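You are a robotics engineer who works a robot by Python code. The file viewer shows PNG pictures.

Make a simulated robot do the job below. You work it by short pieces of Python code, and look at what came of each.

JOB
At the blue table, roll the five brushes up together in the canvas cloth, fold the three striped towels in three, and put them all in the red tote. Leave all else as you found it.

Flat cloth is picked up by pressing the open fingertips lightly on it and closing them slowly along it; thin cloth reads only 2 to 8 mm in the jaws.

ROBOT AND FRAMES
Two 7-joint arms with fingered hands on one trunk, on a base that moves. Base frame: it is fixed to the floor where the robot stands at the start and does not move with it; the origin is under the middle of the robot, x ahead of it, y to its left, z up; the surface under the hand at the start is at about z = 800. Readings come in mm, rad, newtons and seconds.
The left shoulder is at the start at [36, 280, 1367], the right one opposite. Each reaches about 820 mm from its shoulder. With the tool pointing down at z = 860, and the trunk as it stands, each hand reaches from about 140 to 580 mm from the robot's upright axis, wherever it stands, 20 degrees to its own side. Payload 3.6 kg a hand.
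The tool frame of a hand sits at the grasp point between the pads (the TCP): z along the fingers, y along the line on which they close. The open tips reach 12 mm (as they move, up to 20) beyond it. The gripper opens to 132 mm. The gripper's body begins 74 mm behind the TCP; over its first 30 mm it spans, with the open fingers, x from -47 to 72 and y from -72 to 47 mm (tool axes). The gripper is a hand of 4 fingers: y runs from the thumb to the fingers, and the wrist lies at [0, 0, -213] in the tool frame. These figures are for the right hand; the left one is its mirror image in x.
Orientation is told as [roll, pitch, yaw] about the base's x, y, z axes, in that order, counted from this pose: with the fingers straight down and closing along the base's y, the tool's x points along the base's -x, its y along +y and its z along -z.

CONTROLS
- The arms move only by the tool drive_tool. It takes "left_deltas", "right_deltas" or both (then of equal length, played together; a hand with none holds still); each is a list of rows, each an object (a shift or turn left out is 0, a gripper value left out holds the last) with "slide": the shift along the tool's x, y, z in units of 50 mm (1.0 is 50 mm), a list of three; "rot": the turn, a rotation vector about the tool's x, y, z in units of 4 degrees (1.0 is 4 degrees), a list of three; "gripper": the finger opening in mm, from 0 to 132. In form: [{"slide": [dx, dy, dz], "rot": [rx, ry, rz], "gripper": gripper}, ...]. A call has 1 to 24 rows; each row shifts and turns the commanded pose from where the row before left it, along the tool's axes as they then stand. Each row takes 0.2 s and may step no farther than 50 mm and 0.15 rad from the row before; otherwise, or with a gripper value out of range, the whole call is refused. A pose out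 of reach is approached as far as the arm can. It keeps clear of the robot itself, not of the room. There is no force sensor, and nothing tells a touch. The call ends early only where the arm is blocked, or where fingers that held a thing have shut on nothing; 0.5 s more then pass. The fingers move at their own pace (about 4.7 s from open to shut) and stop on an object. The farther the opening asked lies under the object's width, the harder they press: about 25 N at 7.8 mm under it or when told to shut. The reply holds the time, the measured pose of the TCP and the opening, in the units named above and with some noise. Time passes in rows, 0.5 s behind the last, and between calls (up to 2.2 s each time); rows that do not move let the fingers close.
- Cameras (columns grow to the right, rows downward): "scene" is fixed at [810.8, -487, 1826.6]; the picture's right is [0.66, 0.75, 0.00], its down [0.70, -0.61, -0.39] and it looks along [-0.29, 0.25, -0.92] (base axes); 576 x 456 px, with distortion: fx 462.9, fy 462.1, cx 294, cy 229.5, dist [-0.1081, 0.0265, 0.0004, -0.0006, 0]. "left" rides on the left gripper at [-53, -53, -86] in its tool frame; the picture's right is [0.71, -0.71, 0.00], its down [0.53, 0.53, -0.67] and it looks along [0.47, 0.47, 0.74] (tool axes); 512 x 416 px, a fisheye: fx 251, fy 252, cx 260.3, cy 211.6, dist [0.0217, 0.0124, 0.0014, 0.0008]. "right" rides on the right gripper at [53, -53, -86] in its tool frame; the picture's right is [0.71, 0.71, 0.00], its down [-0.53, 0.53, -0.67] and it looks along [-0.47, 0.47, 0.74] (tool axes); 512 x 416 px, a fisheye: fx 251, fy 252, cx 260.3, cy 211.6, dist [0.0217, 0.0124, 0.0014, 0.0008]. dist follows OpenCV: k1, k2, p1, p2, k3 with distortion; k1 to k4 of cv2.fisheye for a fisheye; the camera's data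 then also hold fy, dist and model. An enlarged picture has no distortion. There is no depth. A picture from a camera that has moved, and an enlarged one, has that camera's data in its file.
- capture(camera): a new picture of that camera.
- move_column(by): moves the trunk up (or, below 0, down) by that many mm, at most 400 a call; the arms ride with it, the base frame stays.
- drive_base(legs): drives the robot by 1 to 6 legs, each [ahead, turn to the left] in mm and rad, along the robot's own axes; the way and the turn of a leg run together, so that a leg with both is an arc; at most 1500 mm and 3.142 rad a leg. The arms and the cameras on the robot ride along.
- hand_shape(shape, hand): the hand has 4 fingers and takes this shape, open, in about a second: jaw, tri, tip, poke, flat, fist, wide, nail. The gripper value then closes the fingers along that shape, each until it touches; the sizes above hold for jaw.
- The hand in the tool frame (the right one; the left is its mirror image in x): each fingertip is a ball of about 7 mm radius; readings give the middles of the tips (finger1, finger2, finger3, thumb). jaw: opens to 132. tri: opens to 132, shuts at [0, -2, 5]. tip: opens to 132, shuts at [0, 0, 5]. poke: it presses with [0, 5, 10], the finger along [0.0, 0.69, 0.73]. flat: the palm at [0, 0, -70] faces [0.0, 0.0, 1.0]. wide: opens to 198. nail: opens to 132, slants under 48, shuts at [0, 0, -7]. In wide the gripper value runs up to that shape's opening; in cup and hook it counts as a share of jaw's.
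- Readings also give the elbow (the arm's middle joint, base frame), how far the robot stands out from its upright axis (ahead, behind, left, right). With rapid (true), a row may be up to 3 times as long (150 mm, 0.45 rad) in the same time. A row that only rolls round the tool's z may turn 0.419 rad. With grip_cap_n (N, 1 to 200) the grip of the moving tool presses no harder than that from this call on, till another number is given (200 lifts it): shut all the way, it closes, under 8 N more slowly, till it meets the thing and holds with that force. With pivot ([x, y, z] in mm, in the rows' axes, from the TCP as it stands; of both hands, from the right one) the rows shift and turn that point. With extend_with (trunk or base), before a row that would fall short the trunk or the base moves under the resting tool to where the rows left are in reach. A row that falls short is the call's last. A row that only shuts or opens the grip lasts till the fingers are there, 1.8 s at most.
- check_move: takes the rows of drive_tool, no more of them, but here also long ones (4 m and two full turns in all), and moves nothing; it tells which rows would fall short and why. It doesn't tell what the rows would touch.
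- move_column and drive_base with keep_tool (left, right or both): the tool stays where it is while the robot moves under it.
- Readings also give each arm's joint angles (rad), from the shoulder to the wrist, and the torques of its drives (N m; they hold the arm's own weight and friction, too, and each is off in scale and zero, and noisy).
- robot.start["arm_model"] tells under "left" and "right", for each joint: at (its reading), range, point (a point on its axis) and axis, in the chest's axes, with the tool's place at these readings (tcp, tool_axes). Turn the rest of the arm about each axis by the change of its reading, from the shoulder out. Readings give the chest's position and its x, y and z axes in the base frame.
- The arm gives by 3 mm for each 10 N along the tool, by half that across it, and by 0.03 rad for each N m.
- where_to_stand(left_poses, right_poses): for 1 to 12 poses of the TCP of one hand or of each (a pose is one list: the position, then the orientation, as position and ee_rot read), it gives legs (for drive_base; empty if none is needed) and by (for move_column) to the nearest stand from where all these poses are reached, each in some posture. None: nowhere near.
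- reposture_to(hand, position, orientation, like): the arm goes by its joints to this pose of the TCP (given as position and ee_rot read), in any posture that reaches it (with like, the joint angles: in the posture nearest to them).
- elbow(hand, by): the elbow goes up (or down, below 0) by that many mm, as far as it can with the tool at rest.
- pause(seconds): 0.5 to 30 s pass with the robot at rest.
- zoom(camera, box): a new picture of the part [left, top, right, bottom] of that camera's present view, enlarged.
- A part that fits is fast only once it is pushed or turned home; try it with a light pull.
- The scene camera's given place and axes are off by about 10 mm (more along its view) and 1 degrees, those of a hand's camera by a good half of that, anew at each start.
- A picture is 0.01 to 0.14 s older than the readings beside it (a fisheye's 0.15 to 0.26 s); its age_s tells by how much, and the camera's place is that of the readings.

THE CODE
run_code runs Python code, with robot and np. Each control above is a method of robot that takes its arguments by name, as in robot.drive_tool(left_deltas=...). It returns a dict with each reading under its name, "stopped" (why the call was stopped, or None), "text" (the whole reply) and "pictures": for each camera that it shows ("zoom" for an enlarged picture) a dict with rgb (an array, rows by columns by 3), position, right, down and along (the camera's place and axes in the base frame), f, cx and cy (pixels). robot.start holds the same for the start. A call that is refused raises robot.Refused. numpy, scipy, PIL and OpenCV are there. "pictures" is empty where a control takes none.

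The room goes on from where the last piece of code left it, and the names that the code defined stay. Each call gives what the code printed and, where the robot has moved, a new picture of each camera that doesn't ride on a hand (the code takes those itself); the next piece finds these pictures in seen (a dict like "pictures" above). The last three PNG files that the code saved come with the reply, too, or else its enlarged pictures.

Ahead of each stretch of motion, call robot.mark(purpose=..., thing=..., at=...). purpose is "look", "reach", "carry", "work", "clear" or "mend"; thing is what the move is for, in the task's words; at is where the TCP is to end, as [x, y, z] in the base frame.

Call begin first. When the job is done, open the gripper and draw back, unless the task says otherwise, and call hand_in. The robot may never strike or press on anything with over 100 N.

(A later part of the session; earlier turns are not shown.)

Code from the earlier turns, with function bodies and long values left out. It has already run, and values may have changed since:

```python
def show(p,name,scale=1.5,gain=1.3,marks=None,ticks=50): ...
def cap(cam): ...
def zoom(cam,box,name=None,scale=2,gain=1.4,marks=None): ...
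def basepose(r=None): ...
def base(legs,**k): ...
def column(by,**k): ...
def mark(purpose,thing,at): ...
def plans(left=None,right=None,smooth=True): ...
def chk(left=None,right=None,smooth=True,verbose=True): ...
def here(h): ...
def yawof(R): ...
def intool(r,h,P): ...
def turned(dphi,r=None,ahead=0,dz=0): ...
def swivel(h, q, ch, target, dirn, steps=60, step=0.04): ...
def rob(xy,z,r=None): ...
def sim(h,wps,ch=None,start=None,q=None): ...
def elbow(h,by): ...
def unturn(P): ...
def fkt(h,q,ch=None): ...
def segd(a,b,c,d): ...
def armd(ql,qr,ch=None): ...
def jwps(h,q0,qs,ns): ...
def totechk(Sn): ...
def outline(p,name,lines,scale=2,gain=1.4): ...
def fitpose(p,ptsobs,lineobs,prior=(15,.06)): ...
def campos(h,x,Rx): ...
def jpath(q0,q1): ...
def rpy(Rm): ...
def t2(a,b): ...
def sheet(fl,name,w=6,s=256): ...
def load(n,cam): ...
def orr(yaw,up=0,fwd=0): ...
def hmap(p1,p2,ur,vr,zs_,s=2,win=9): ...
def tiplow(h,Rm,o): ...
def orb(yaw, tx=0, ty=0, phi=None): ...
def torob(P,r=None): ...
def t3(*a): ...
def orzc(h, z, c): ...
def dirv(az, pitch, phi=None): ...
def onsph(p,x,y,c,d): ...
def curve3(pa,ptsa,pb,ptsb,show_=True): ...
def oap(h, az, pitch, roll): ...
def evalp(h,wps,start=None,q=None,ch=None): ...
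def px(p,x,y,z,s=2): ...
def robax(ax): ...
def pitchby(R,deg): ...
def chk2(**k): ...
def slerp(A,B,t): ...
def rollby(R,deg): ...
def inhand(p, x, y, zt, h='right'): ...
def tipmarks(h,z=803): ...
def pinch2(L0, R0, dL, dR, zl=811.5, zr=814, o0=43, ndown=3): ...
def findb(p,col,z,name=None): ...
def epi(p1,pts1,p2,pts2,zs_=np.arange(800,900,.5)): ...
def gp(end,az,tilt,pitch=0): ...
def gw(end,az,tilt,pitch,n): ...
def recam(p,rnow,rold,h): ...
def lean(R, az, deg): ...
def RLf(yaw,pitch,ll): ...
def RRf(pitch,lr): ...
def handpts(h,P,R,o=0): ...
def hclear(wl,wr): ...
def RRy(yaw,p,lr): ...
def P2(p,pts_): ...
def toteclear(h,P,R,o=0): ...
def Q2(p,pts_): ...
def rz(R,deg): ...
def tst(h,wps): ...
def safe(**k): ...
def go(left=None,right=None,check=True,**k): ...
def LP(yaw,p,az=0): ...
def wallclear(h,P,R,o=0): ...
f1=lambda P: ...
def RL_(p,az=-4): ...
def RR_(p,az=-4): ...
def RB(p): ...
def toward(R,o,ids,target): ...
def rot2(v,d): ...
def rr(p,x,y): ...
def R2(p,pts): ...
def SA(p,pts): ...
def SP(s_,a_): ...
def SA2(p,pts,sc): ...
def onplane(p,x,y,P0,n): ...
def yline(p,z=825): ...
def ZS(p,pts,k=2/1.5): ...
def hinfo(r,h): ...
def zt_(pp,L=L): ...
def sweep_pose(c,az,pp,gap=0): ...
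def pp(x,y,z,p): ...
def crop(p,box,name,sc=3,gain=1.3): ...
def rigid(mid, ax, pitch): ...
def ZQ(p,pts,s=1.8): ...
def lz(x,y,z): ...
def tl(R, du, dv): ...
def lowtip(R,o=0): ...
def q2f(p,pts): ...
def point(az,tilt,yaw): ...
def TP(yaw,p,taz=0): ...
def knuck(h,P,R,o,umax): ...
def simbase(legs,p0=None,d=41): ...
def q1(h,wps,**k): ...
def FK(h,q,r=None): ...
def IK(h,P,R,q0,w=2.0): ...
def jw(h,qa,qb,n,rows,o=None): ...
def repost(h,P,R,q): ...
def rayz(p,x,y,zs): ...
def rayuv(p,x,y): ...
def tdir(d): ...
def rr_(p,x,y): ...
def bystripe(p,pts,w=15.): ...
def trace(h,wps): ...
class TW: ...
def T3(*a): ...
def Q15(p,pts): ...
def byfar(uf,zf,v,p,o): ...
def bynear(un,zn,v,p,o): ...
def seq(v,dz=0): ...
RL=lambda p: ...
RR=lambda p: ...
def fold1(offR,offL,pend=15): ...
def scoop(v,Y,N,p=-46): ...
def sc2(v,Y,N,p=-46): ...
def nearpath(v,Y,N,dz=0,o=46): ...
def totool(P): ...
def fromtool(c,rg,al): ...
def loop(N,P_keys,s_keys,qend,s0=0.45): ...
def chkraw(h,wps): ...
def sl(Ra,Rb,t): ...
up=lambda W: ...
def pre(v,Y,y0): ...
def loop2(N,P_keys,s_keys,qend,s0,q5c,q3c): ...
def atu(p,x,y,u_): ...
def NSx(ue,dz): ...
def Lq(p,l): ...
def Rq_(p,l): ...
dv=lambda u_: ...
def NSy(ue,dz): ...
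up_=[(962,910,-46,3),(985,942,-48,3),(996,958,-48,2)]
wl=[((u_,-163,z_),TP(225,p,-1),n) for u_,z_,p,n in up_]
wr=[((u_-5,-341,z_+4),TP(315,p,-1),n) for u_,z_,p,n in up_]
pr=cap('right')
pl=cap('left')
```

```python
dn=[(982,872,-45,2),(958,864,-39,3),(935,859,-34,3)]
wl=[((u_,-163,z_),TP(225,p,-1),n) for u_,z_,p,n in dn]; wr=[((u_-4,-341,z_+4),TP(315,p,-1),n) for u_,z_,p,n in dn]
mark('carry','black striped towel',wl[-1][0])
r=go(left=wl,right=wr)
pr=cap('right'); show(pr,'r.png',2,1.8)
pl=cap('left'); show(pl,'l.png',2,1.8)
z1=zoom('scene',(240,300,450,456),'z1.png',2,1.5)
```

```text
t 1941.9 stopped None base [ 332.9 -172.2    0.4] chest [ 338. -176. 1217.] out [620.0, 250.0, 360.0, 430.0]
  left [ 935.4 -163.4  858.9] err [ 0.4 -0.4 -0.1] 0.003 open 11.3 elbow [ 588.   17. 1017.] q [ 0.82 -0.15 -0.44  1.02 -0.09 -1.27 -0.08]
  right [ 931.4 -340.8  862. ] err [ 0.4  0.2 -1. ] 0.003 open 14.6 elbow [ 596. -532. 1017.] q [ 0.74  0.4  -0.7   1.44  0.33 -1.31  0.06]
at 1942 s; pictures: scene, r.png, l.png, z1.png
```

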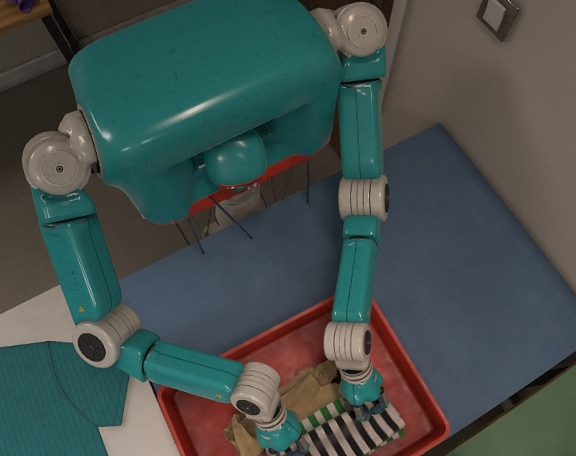

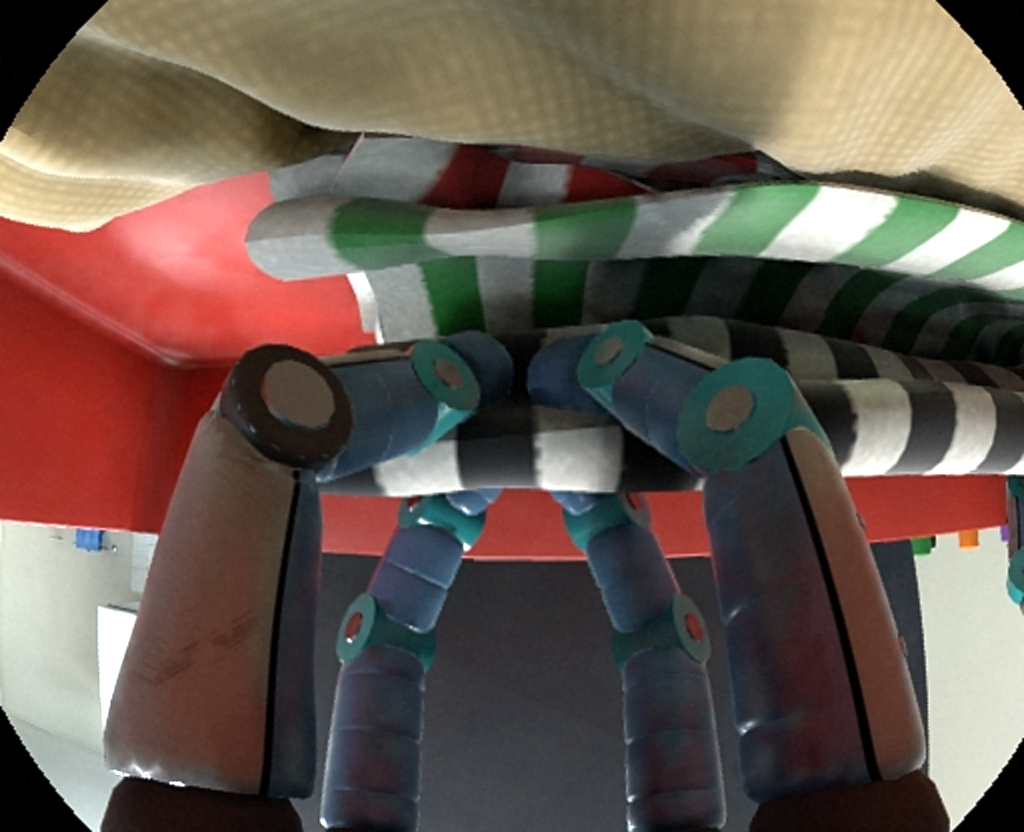

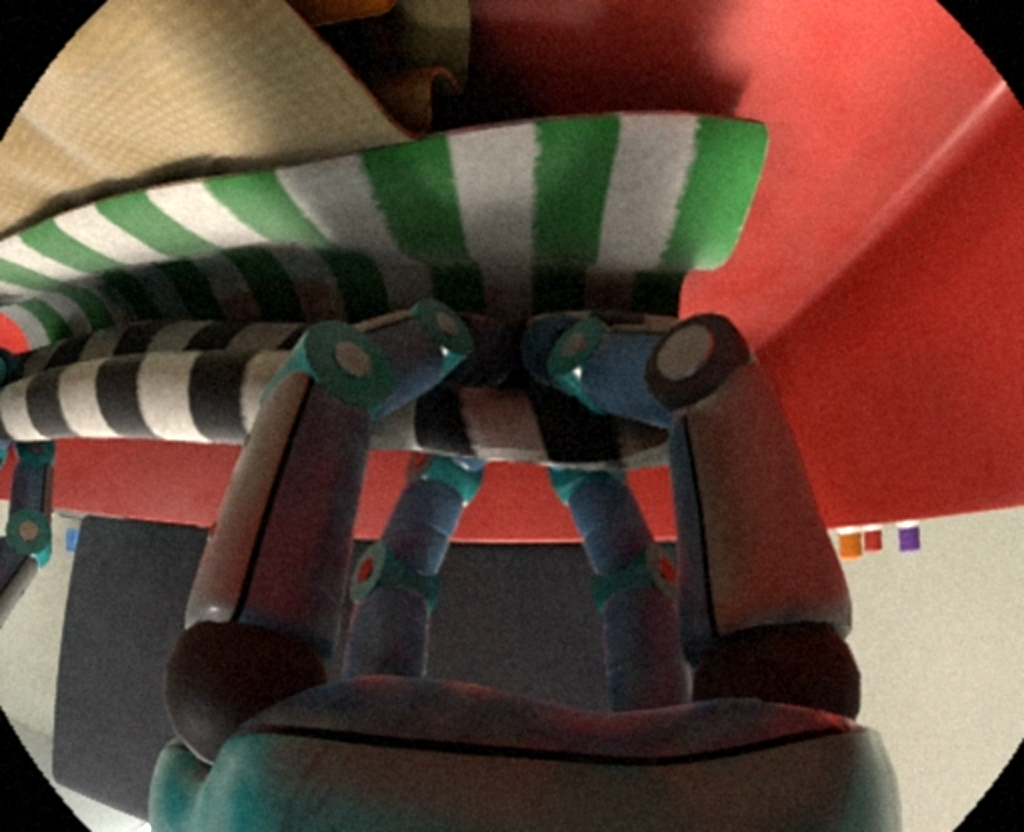

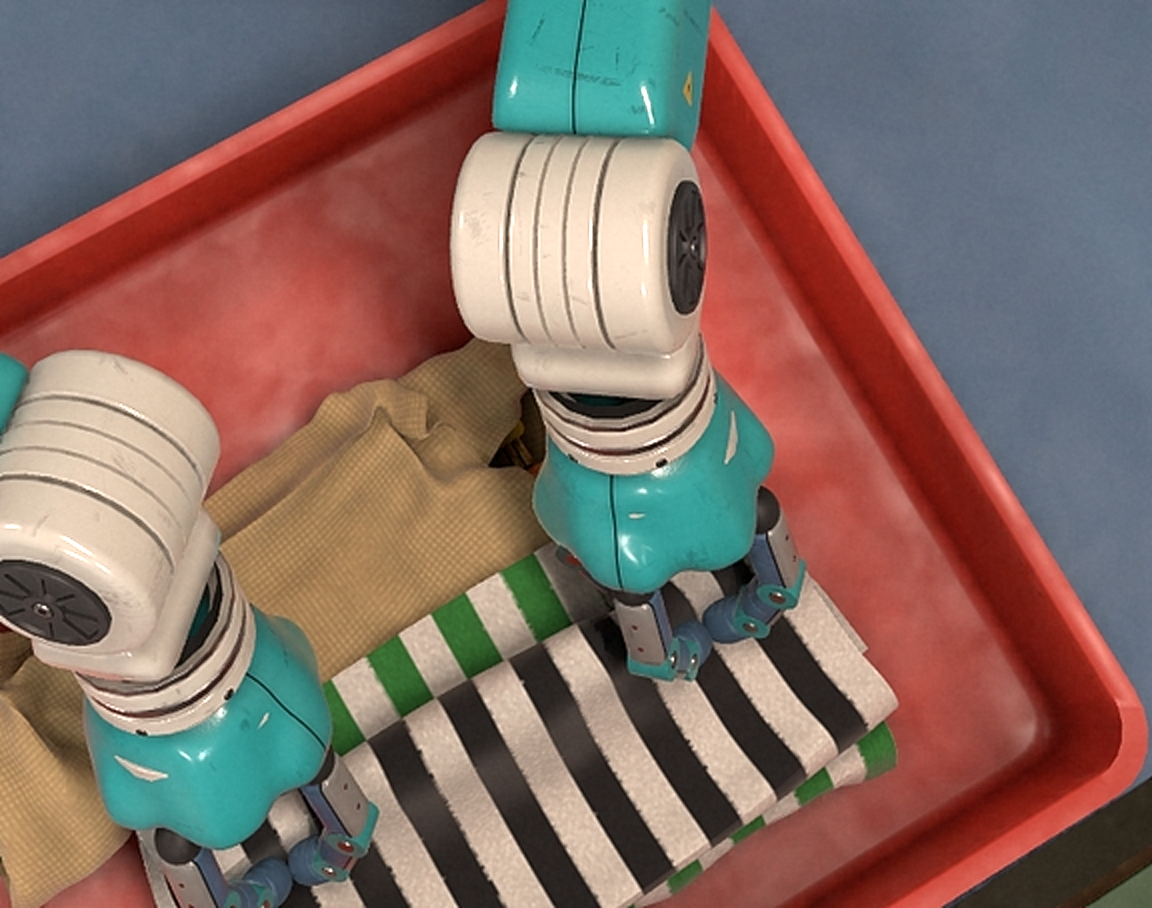

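```python
out_=[(932,865,-34,4,38),(912,872,-32,3,44),(890,890,-32,3,44),(850,965,-34,4,44)]
wl=[((u_,-163,z_),TP(225,p,-1),n,o) for u_,z_,p,n,o in out_]; wr=[((u_-4,-341,z_+5),TP(315,p,-1),n,o) for u_,z_,p,n,o in out_]
mark('clear','black striped towel',wl[-1][0])
r=go(left=wl,right=wr)
pr=cap('right'); show(pr,'r.png',2,1.5)
pl=cap('left'); show(pl,'l.png',2,1.5)
z1=zoom('scene',(240,300,450,456),'z1.png',2,1.5)
```

```text
t 1945.3 stopped None base [ 332.9 -172.2    0.4] chest [ 338. -176. 1216.] out [550.0, 250.0, 350.0, 460.0]
  left [ 850.1 -163.7  964.1] err [ 0.1 -0.7 -0.9] 0.001 open 43.9 elbow [573.  34. 996.] q [ 0.74 -0.1  -0.55  1.62 -0.07 -1.78 -0.06]
  right [ 846.  -341.   968.6] err [-0.   0.  -1.4] 0.004 open 44.6 elbow [ 590. -563. 1023.] q [ 0.71  0.5  -0.62  1.97  0.41 -1.76  0.16]
at 1945 s; pictures: scene, r.png, l.png, z1.png
```

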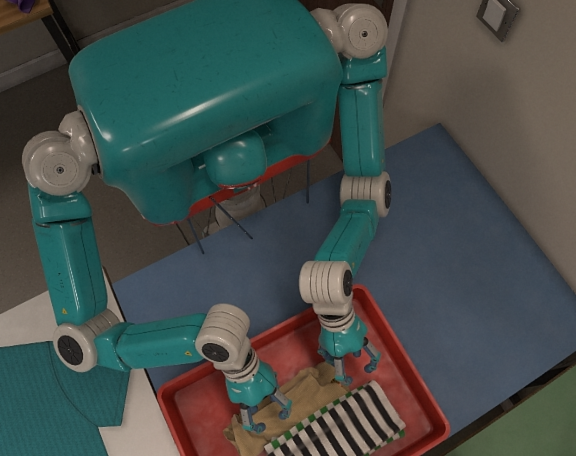

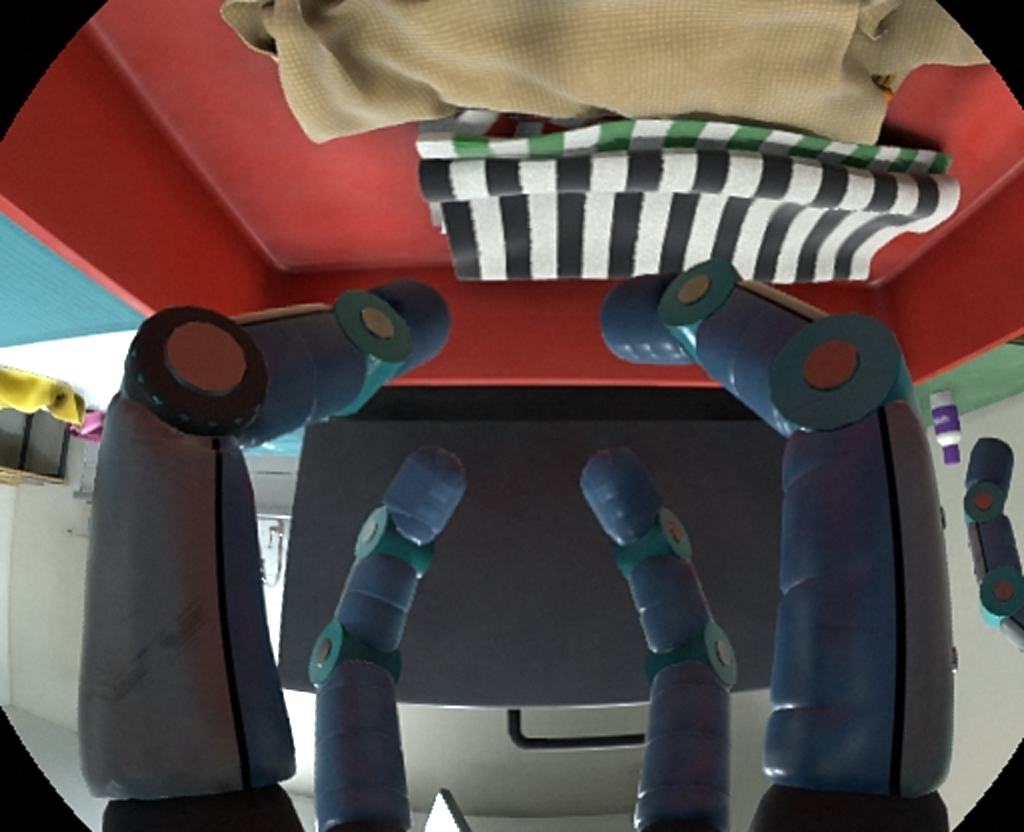

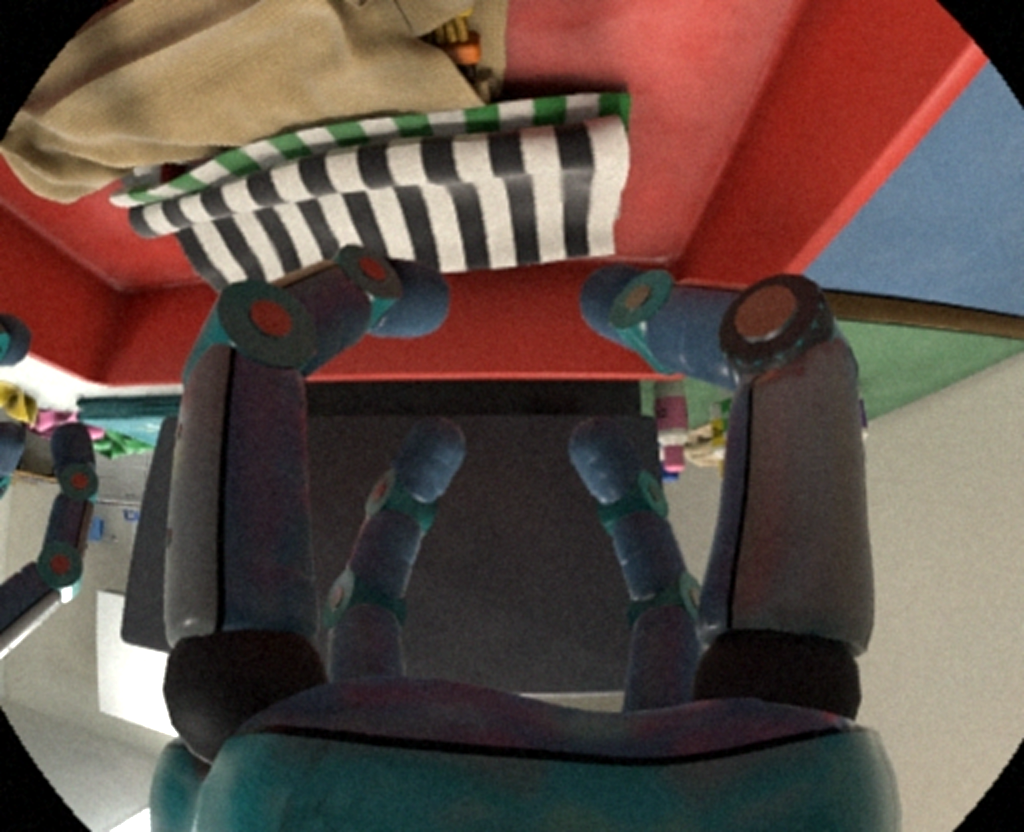

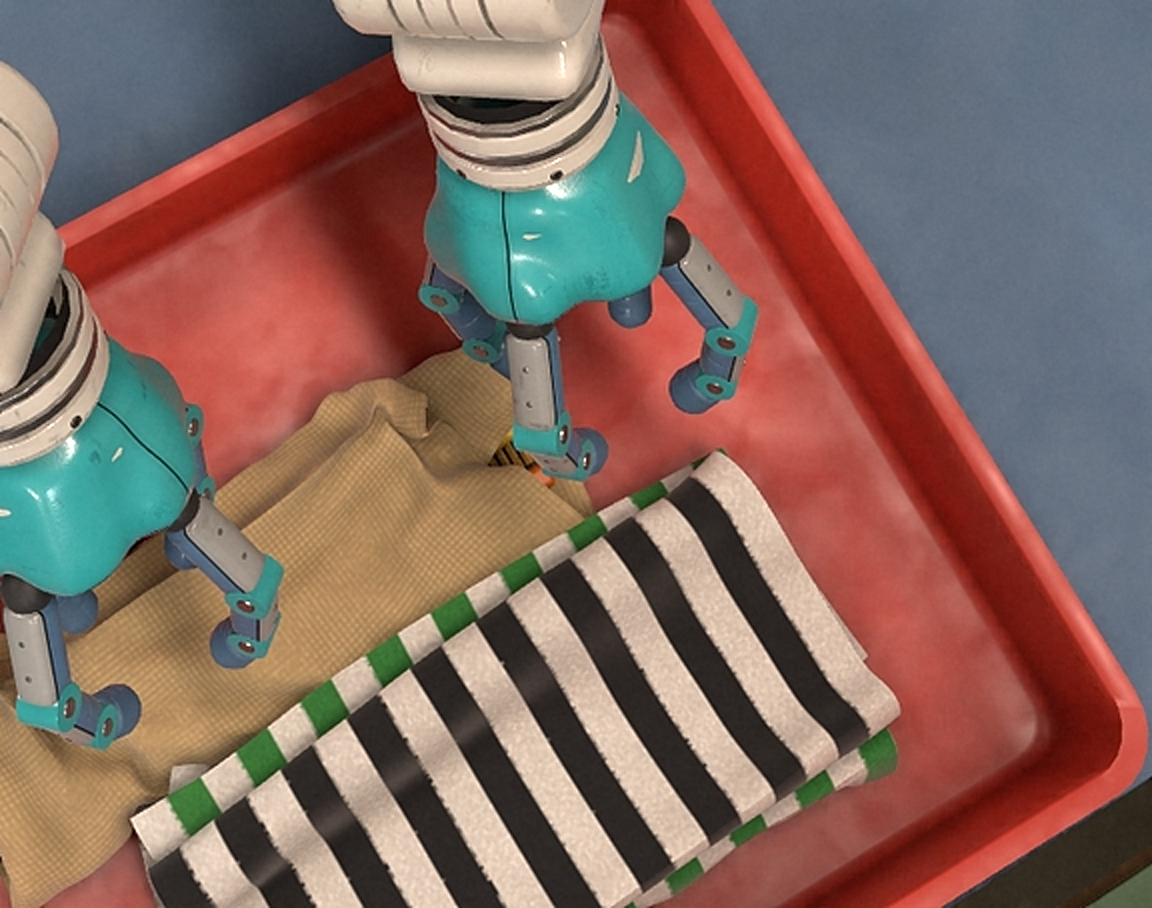

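```python
z2=zoom('right',(190,20,400,170),'z2.png',2,1.5)
z3=zoom('left',(140,0,340,150),'z3.png',2,1.6)
print('black',Q2(z1,[(150,868,858),(713,455,850),(900,715,835),(640,890,835)]))
```

```text
black [(917, -382), (895, -127), (1007, -113), (1010, -230)]
at 1945 s; pictures: z2.png, z3.png
```

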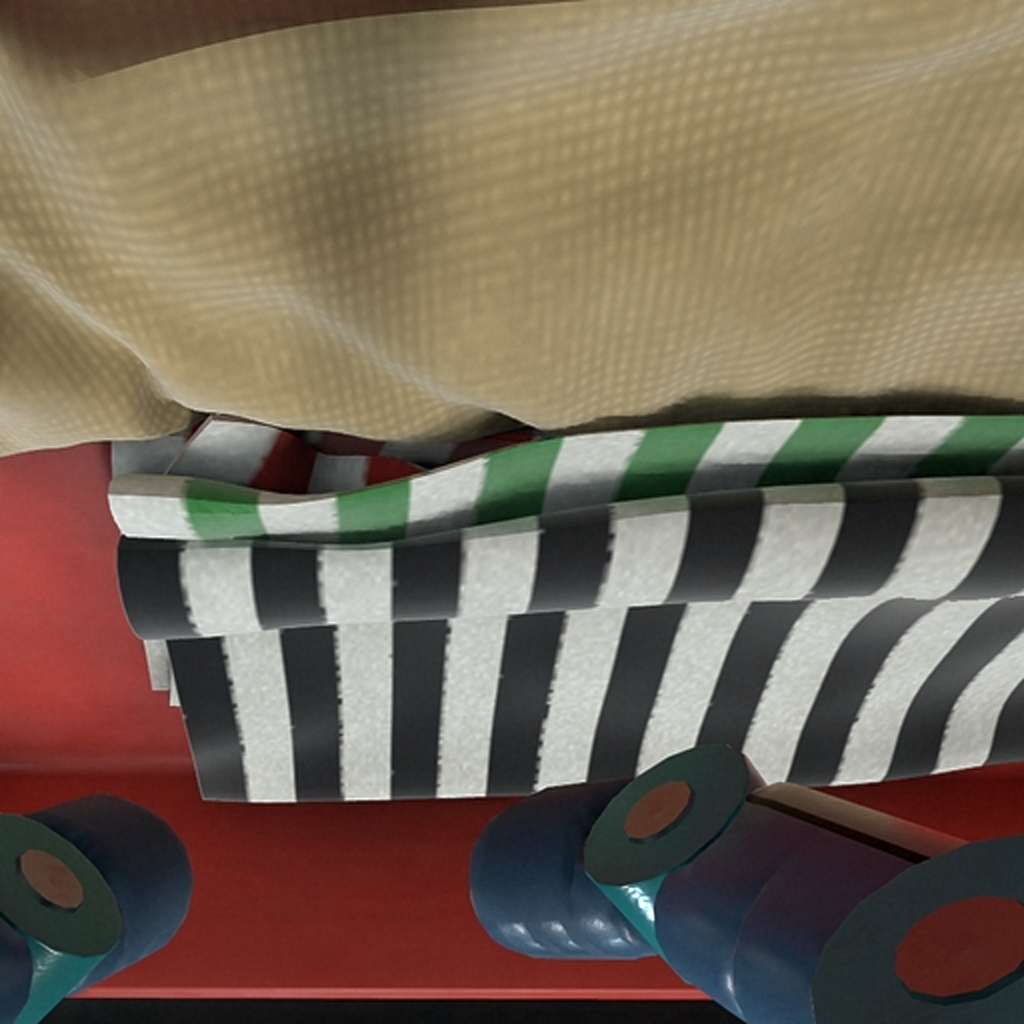

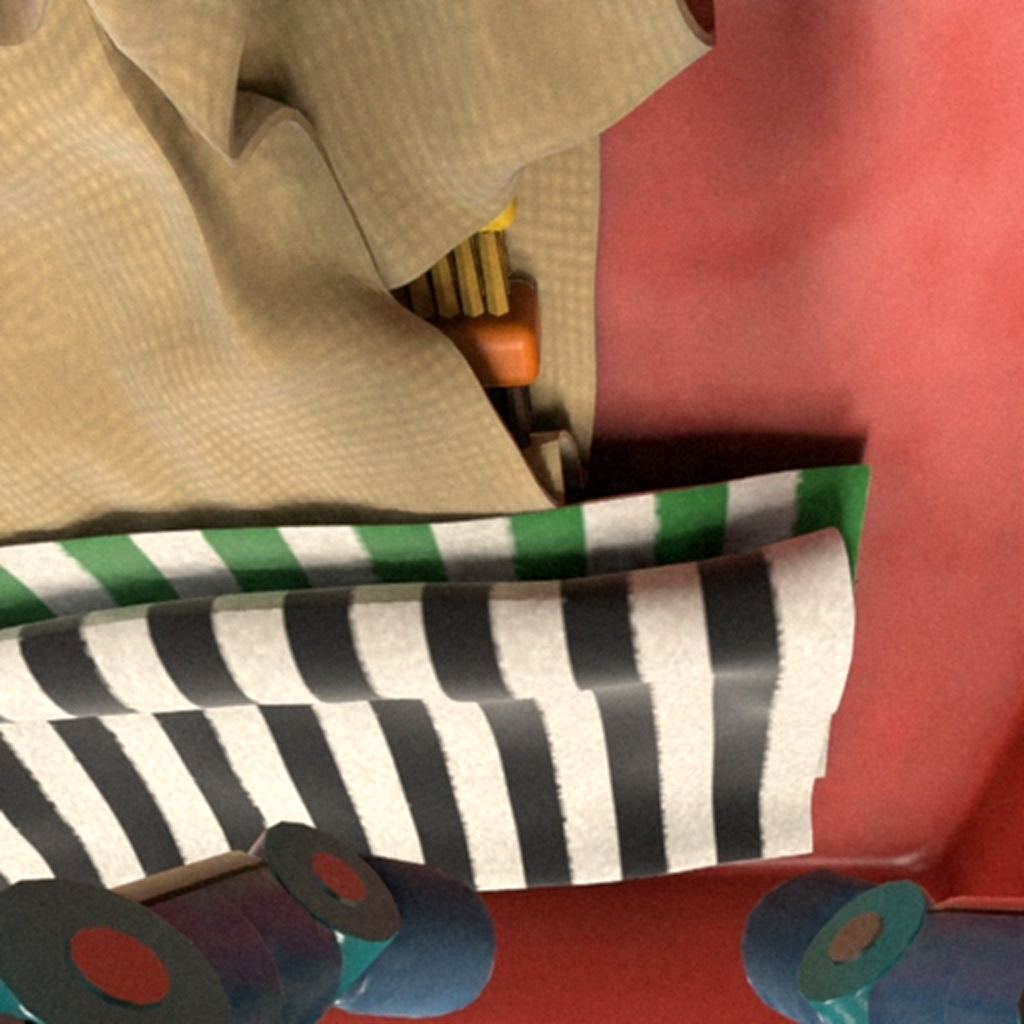

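```python
t3((z1,150,868),(z2,120,545)); t3((z1,713,455),(z3,838,530))
mark('clear','red tote',(612,-165,1040))
r=column(76)
r=base([[-238,0]])
HD=float(basepose()[2])
ps=cap('scene'); print(totechk(ps))
z1=zoom('scene',(150,270,460,456),'z1.png',2,1.5)
show(ps,'s.png',2,1.3)
show(robot.start['pictures']['scene'],'s0.png',2,1.3)
print(r['left_opening'],r['right_opening'])
```

```text
uv [ 917. -385.  834.] rob [ 583. -217.  834.] [0.7, 0.7]
uv [ 895. -122.  826.] rob [562.  46. 826.] [0.7, 0.7]
t 1946.8 stopped None base [ 332.9 -172.2    0.4] chest [ 336. -176. 1292.] out [550.0, 250.0, 350.0, 460.0]
  left [ 850.  -163.7 1039.4] err [0. 0. 0.] 0.000 open 43.9 elbow [ 569.   29. 1072.] q [ 0.72 -0.12 -0.53  1.61 -0.09 -1.78 -0.08]
  right [ 845.9 -341.  1043.7] err [0. 0. 0.] 0.000 open 44.6 elbow [ 585. -557. 1094.] q [ 0.69  0.47 -0.6   1.96  0.38 -1.77  0.13]
t 1949.8 stopped None base [  95.  -178.4    0.5] chest [  99. -177. 1292.] out [550.0, 250.0, 350.0, 460.0]
  left [ 613.  -165.2 1040.2] err [0. 0. 0.] 0.000 open 43.9 elbow [ 338.   35. 1075.] q [ 0.74 -0.09 -0.56  1.61 -0.05 -1.78 -0.04]
  right [ 608.9 -342.4 1044.3] err [0. 0. 0.] 0.000 open 44.6 elbow [ 348. -559. 1094.] q [ 0.69  0.47 -0.6   1.96  0.39 -1.77  0.13]
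tote px shift [array([1.1, 2.7]), array([1.4, 1.8]), array([0.7, 0.5])]
None
43.9 44.6
at 1950 s; pictures: scene, z1.png, s.png, s0.png
```

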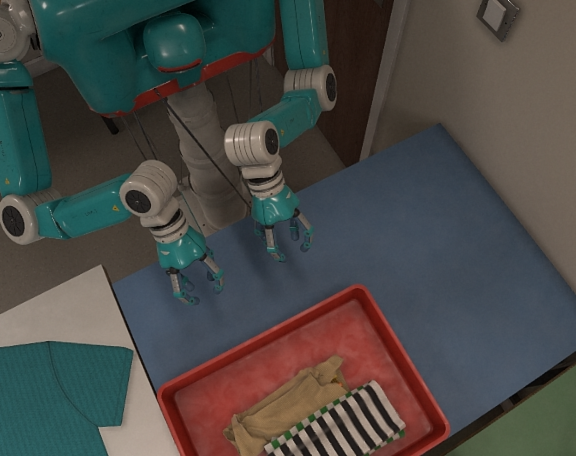

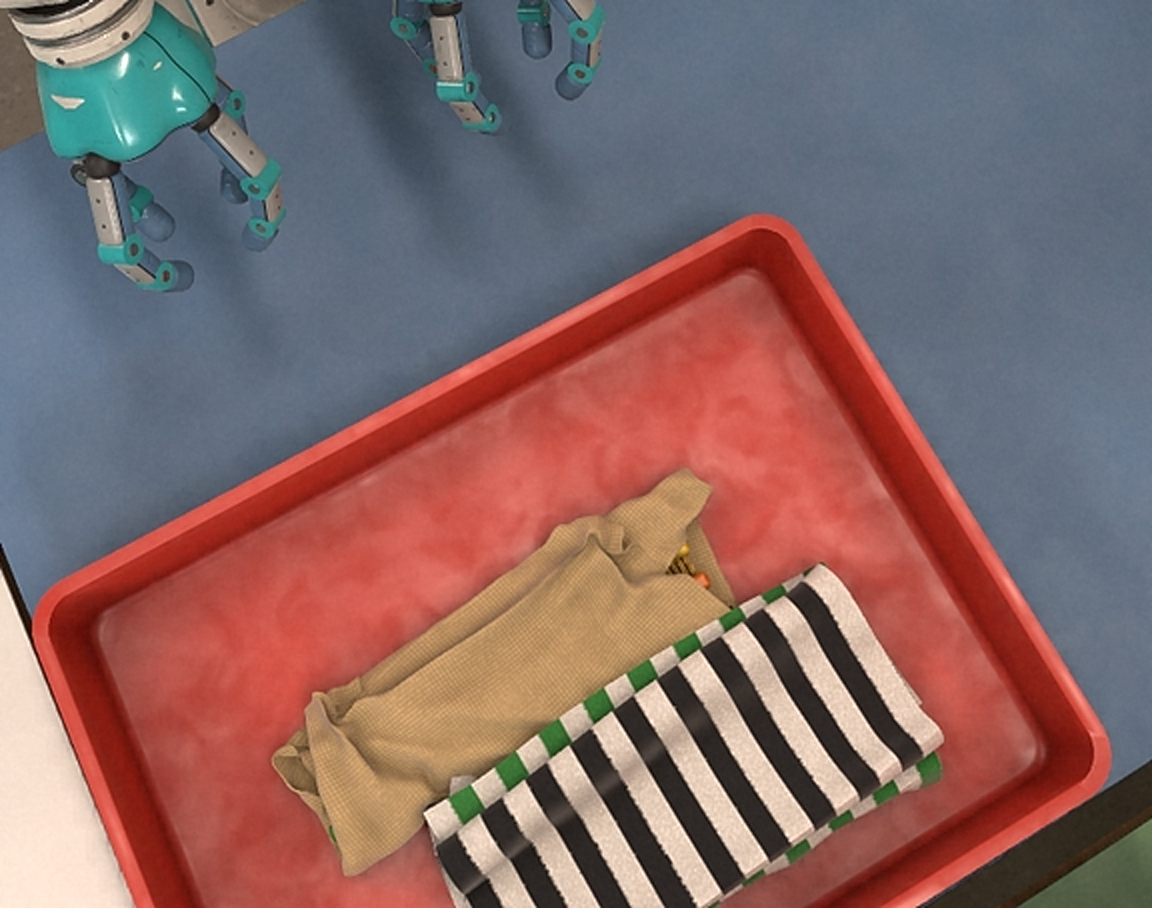

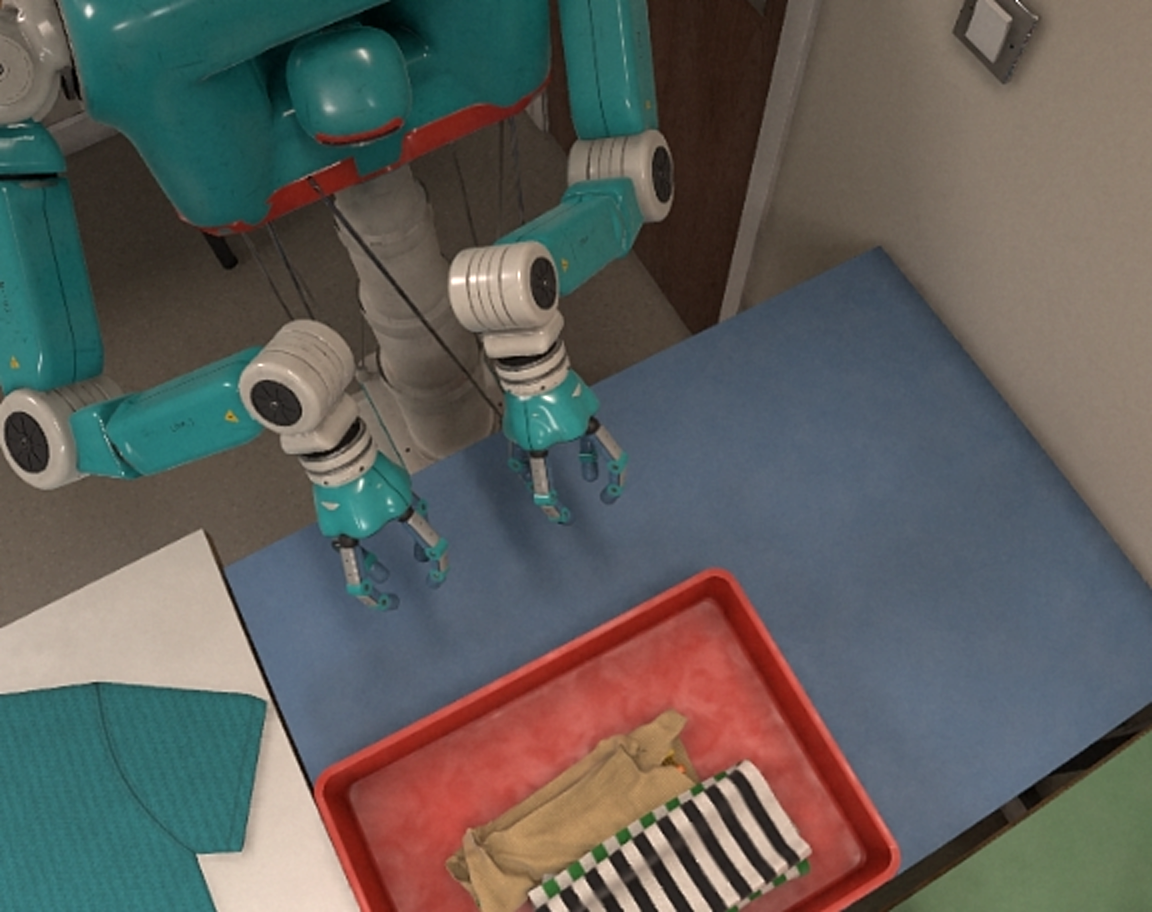

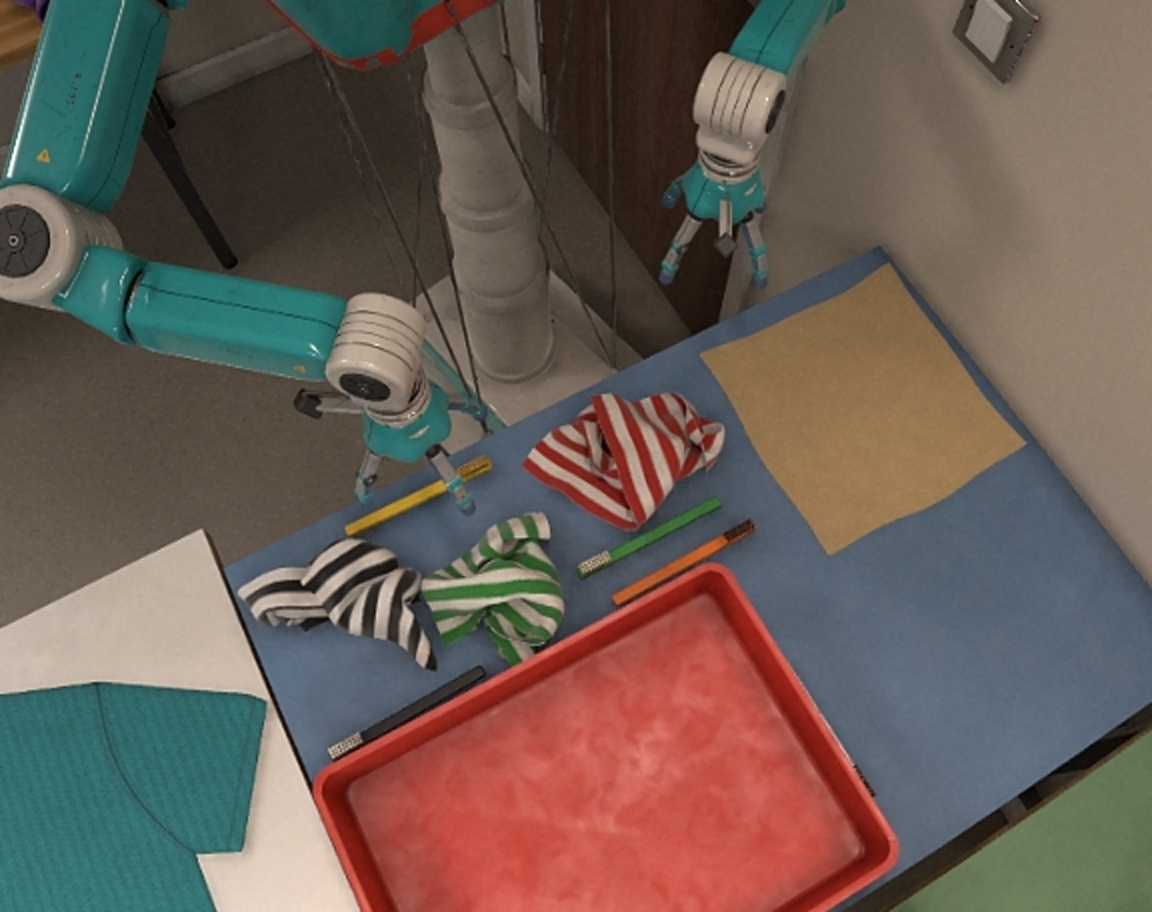

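```python
z2=zoom('right',(150,110,380,270),'z2.png',2,1.5)
z3=zoom('left',(110,110,340,270),'z3.png',2,1.6)
z1=zoom('scene',(210,340,410,456),'z1.png',2,1.5)
```

```text
at 1950 s; pictures: z2.png, z3.png, z1.png
```

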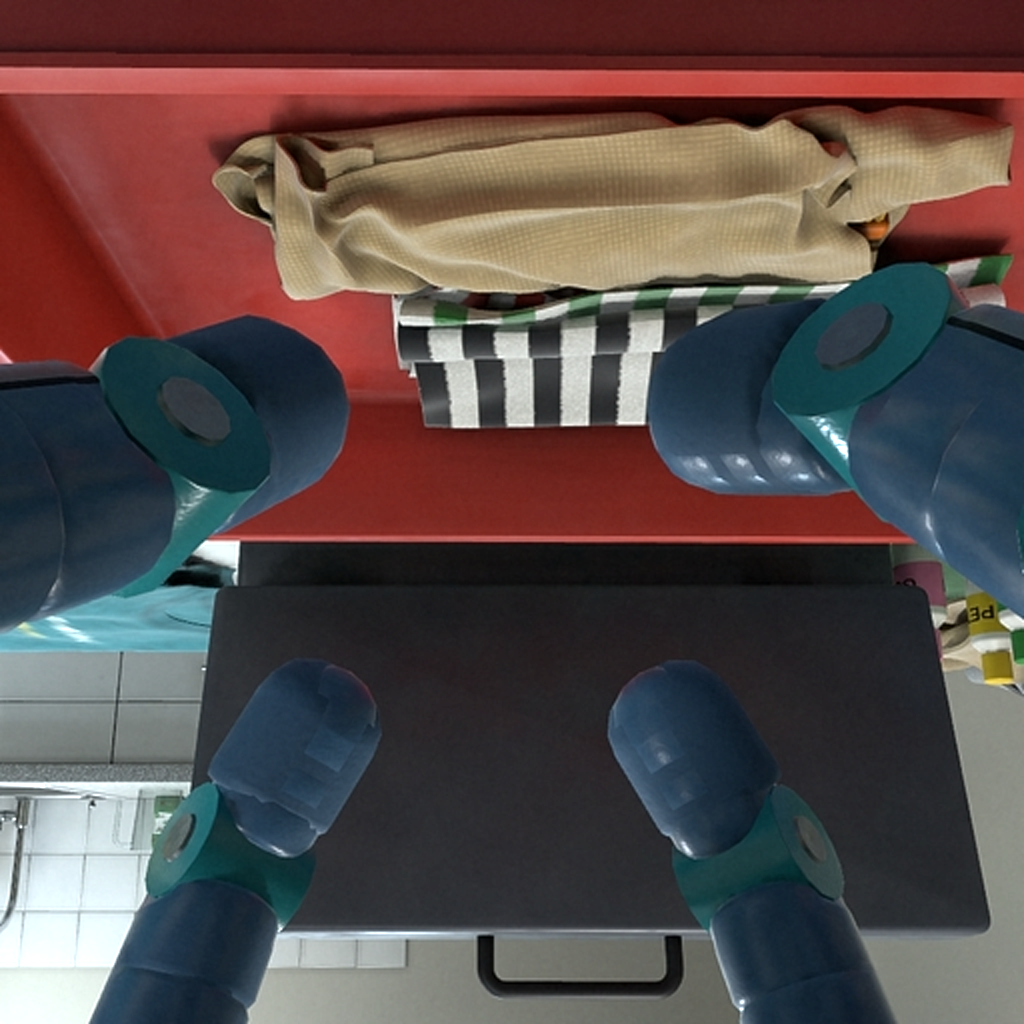

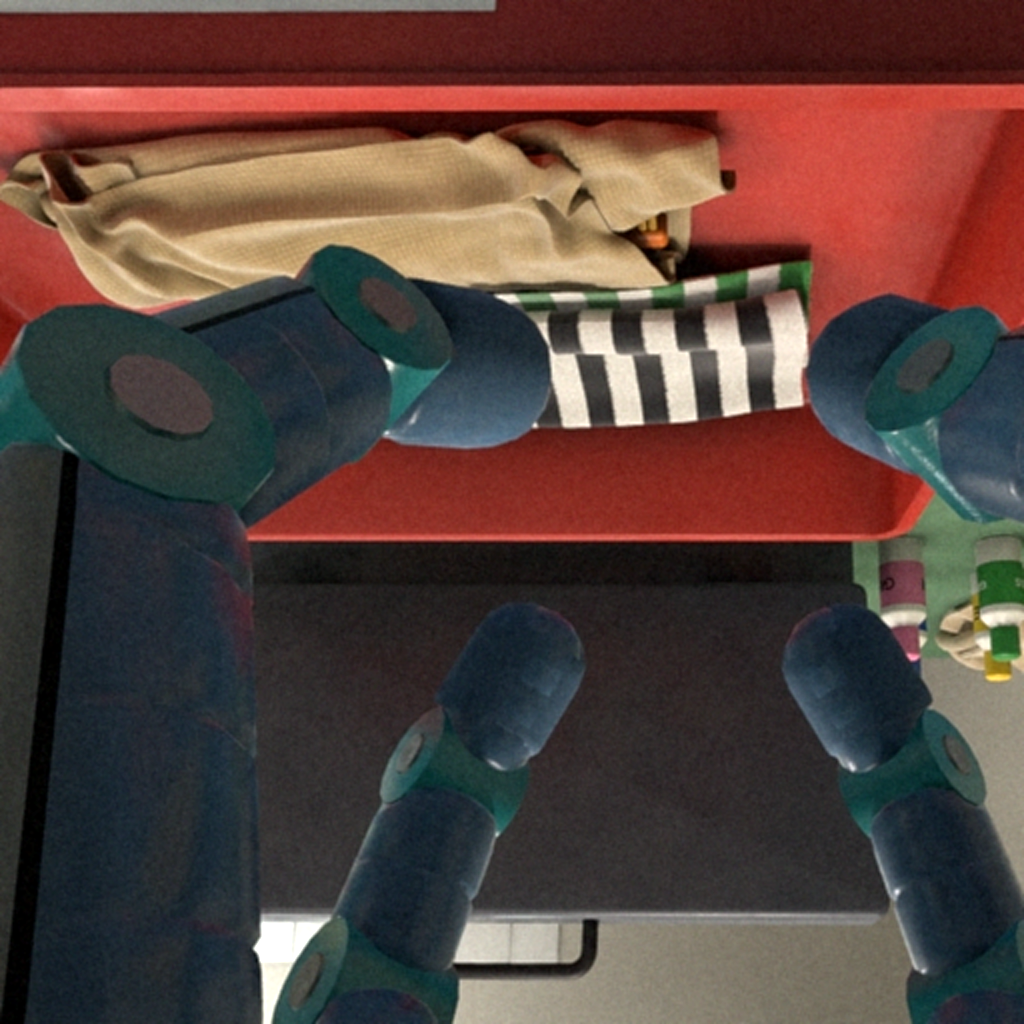

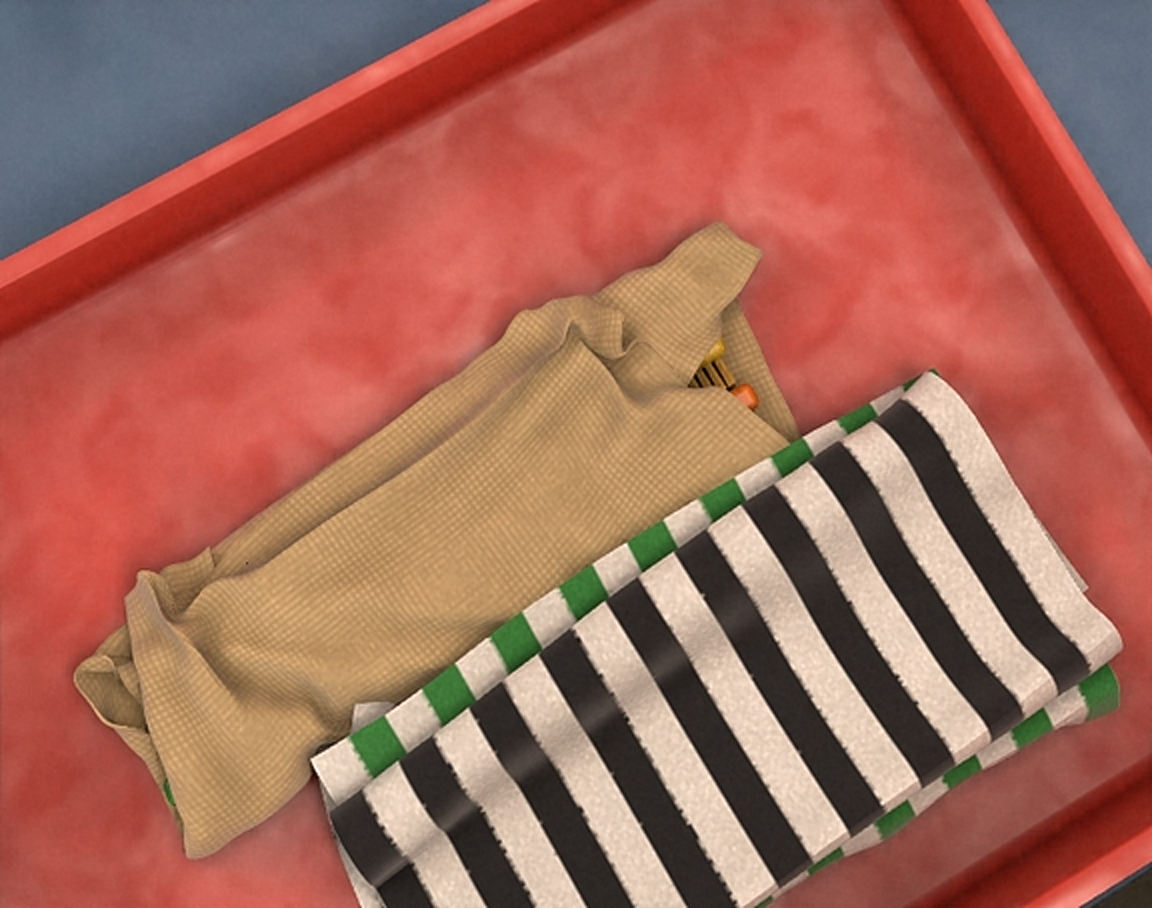

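Request:
hand_in()

```text
Handed in.
```

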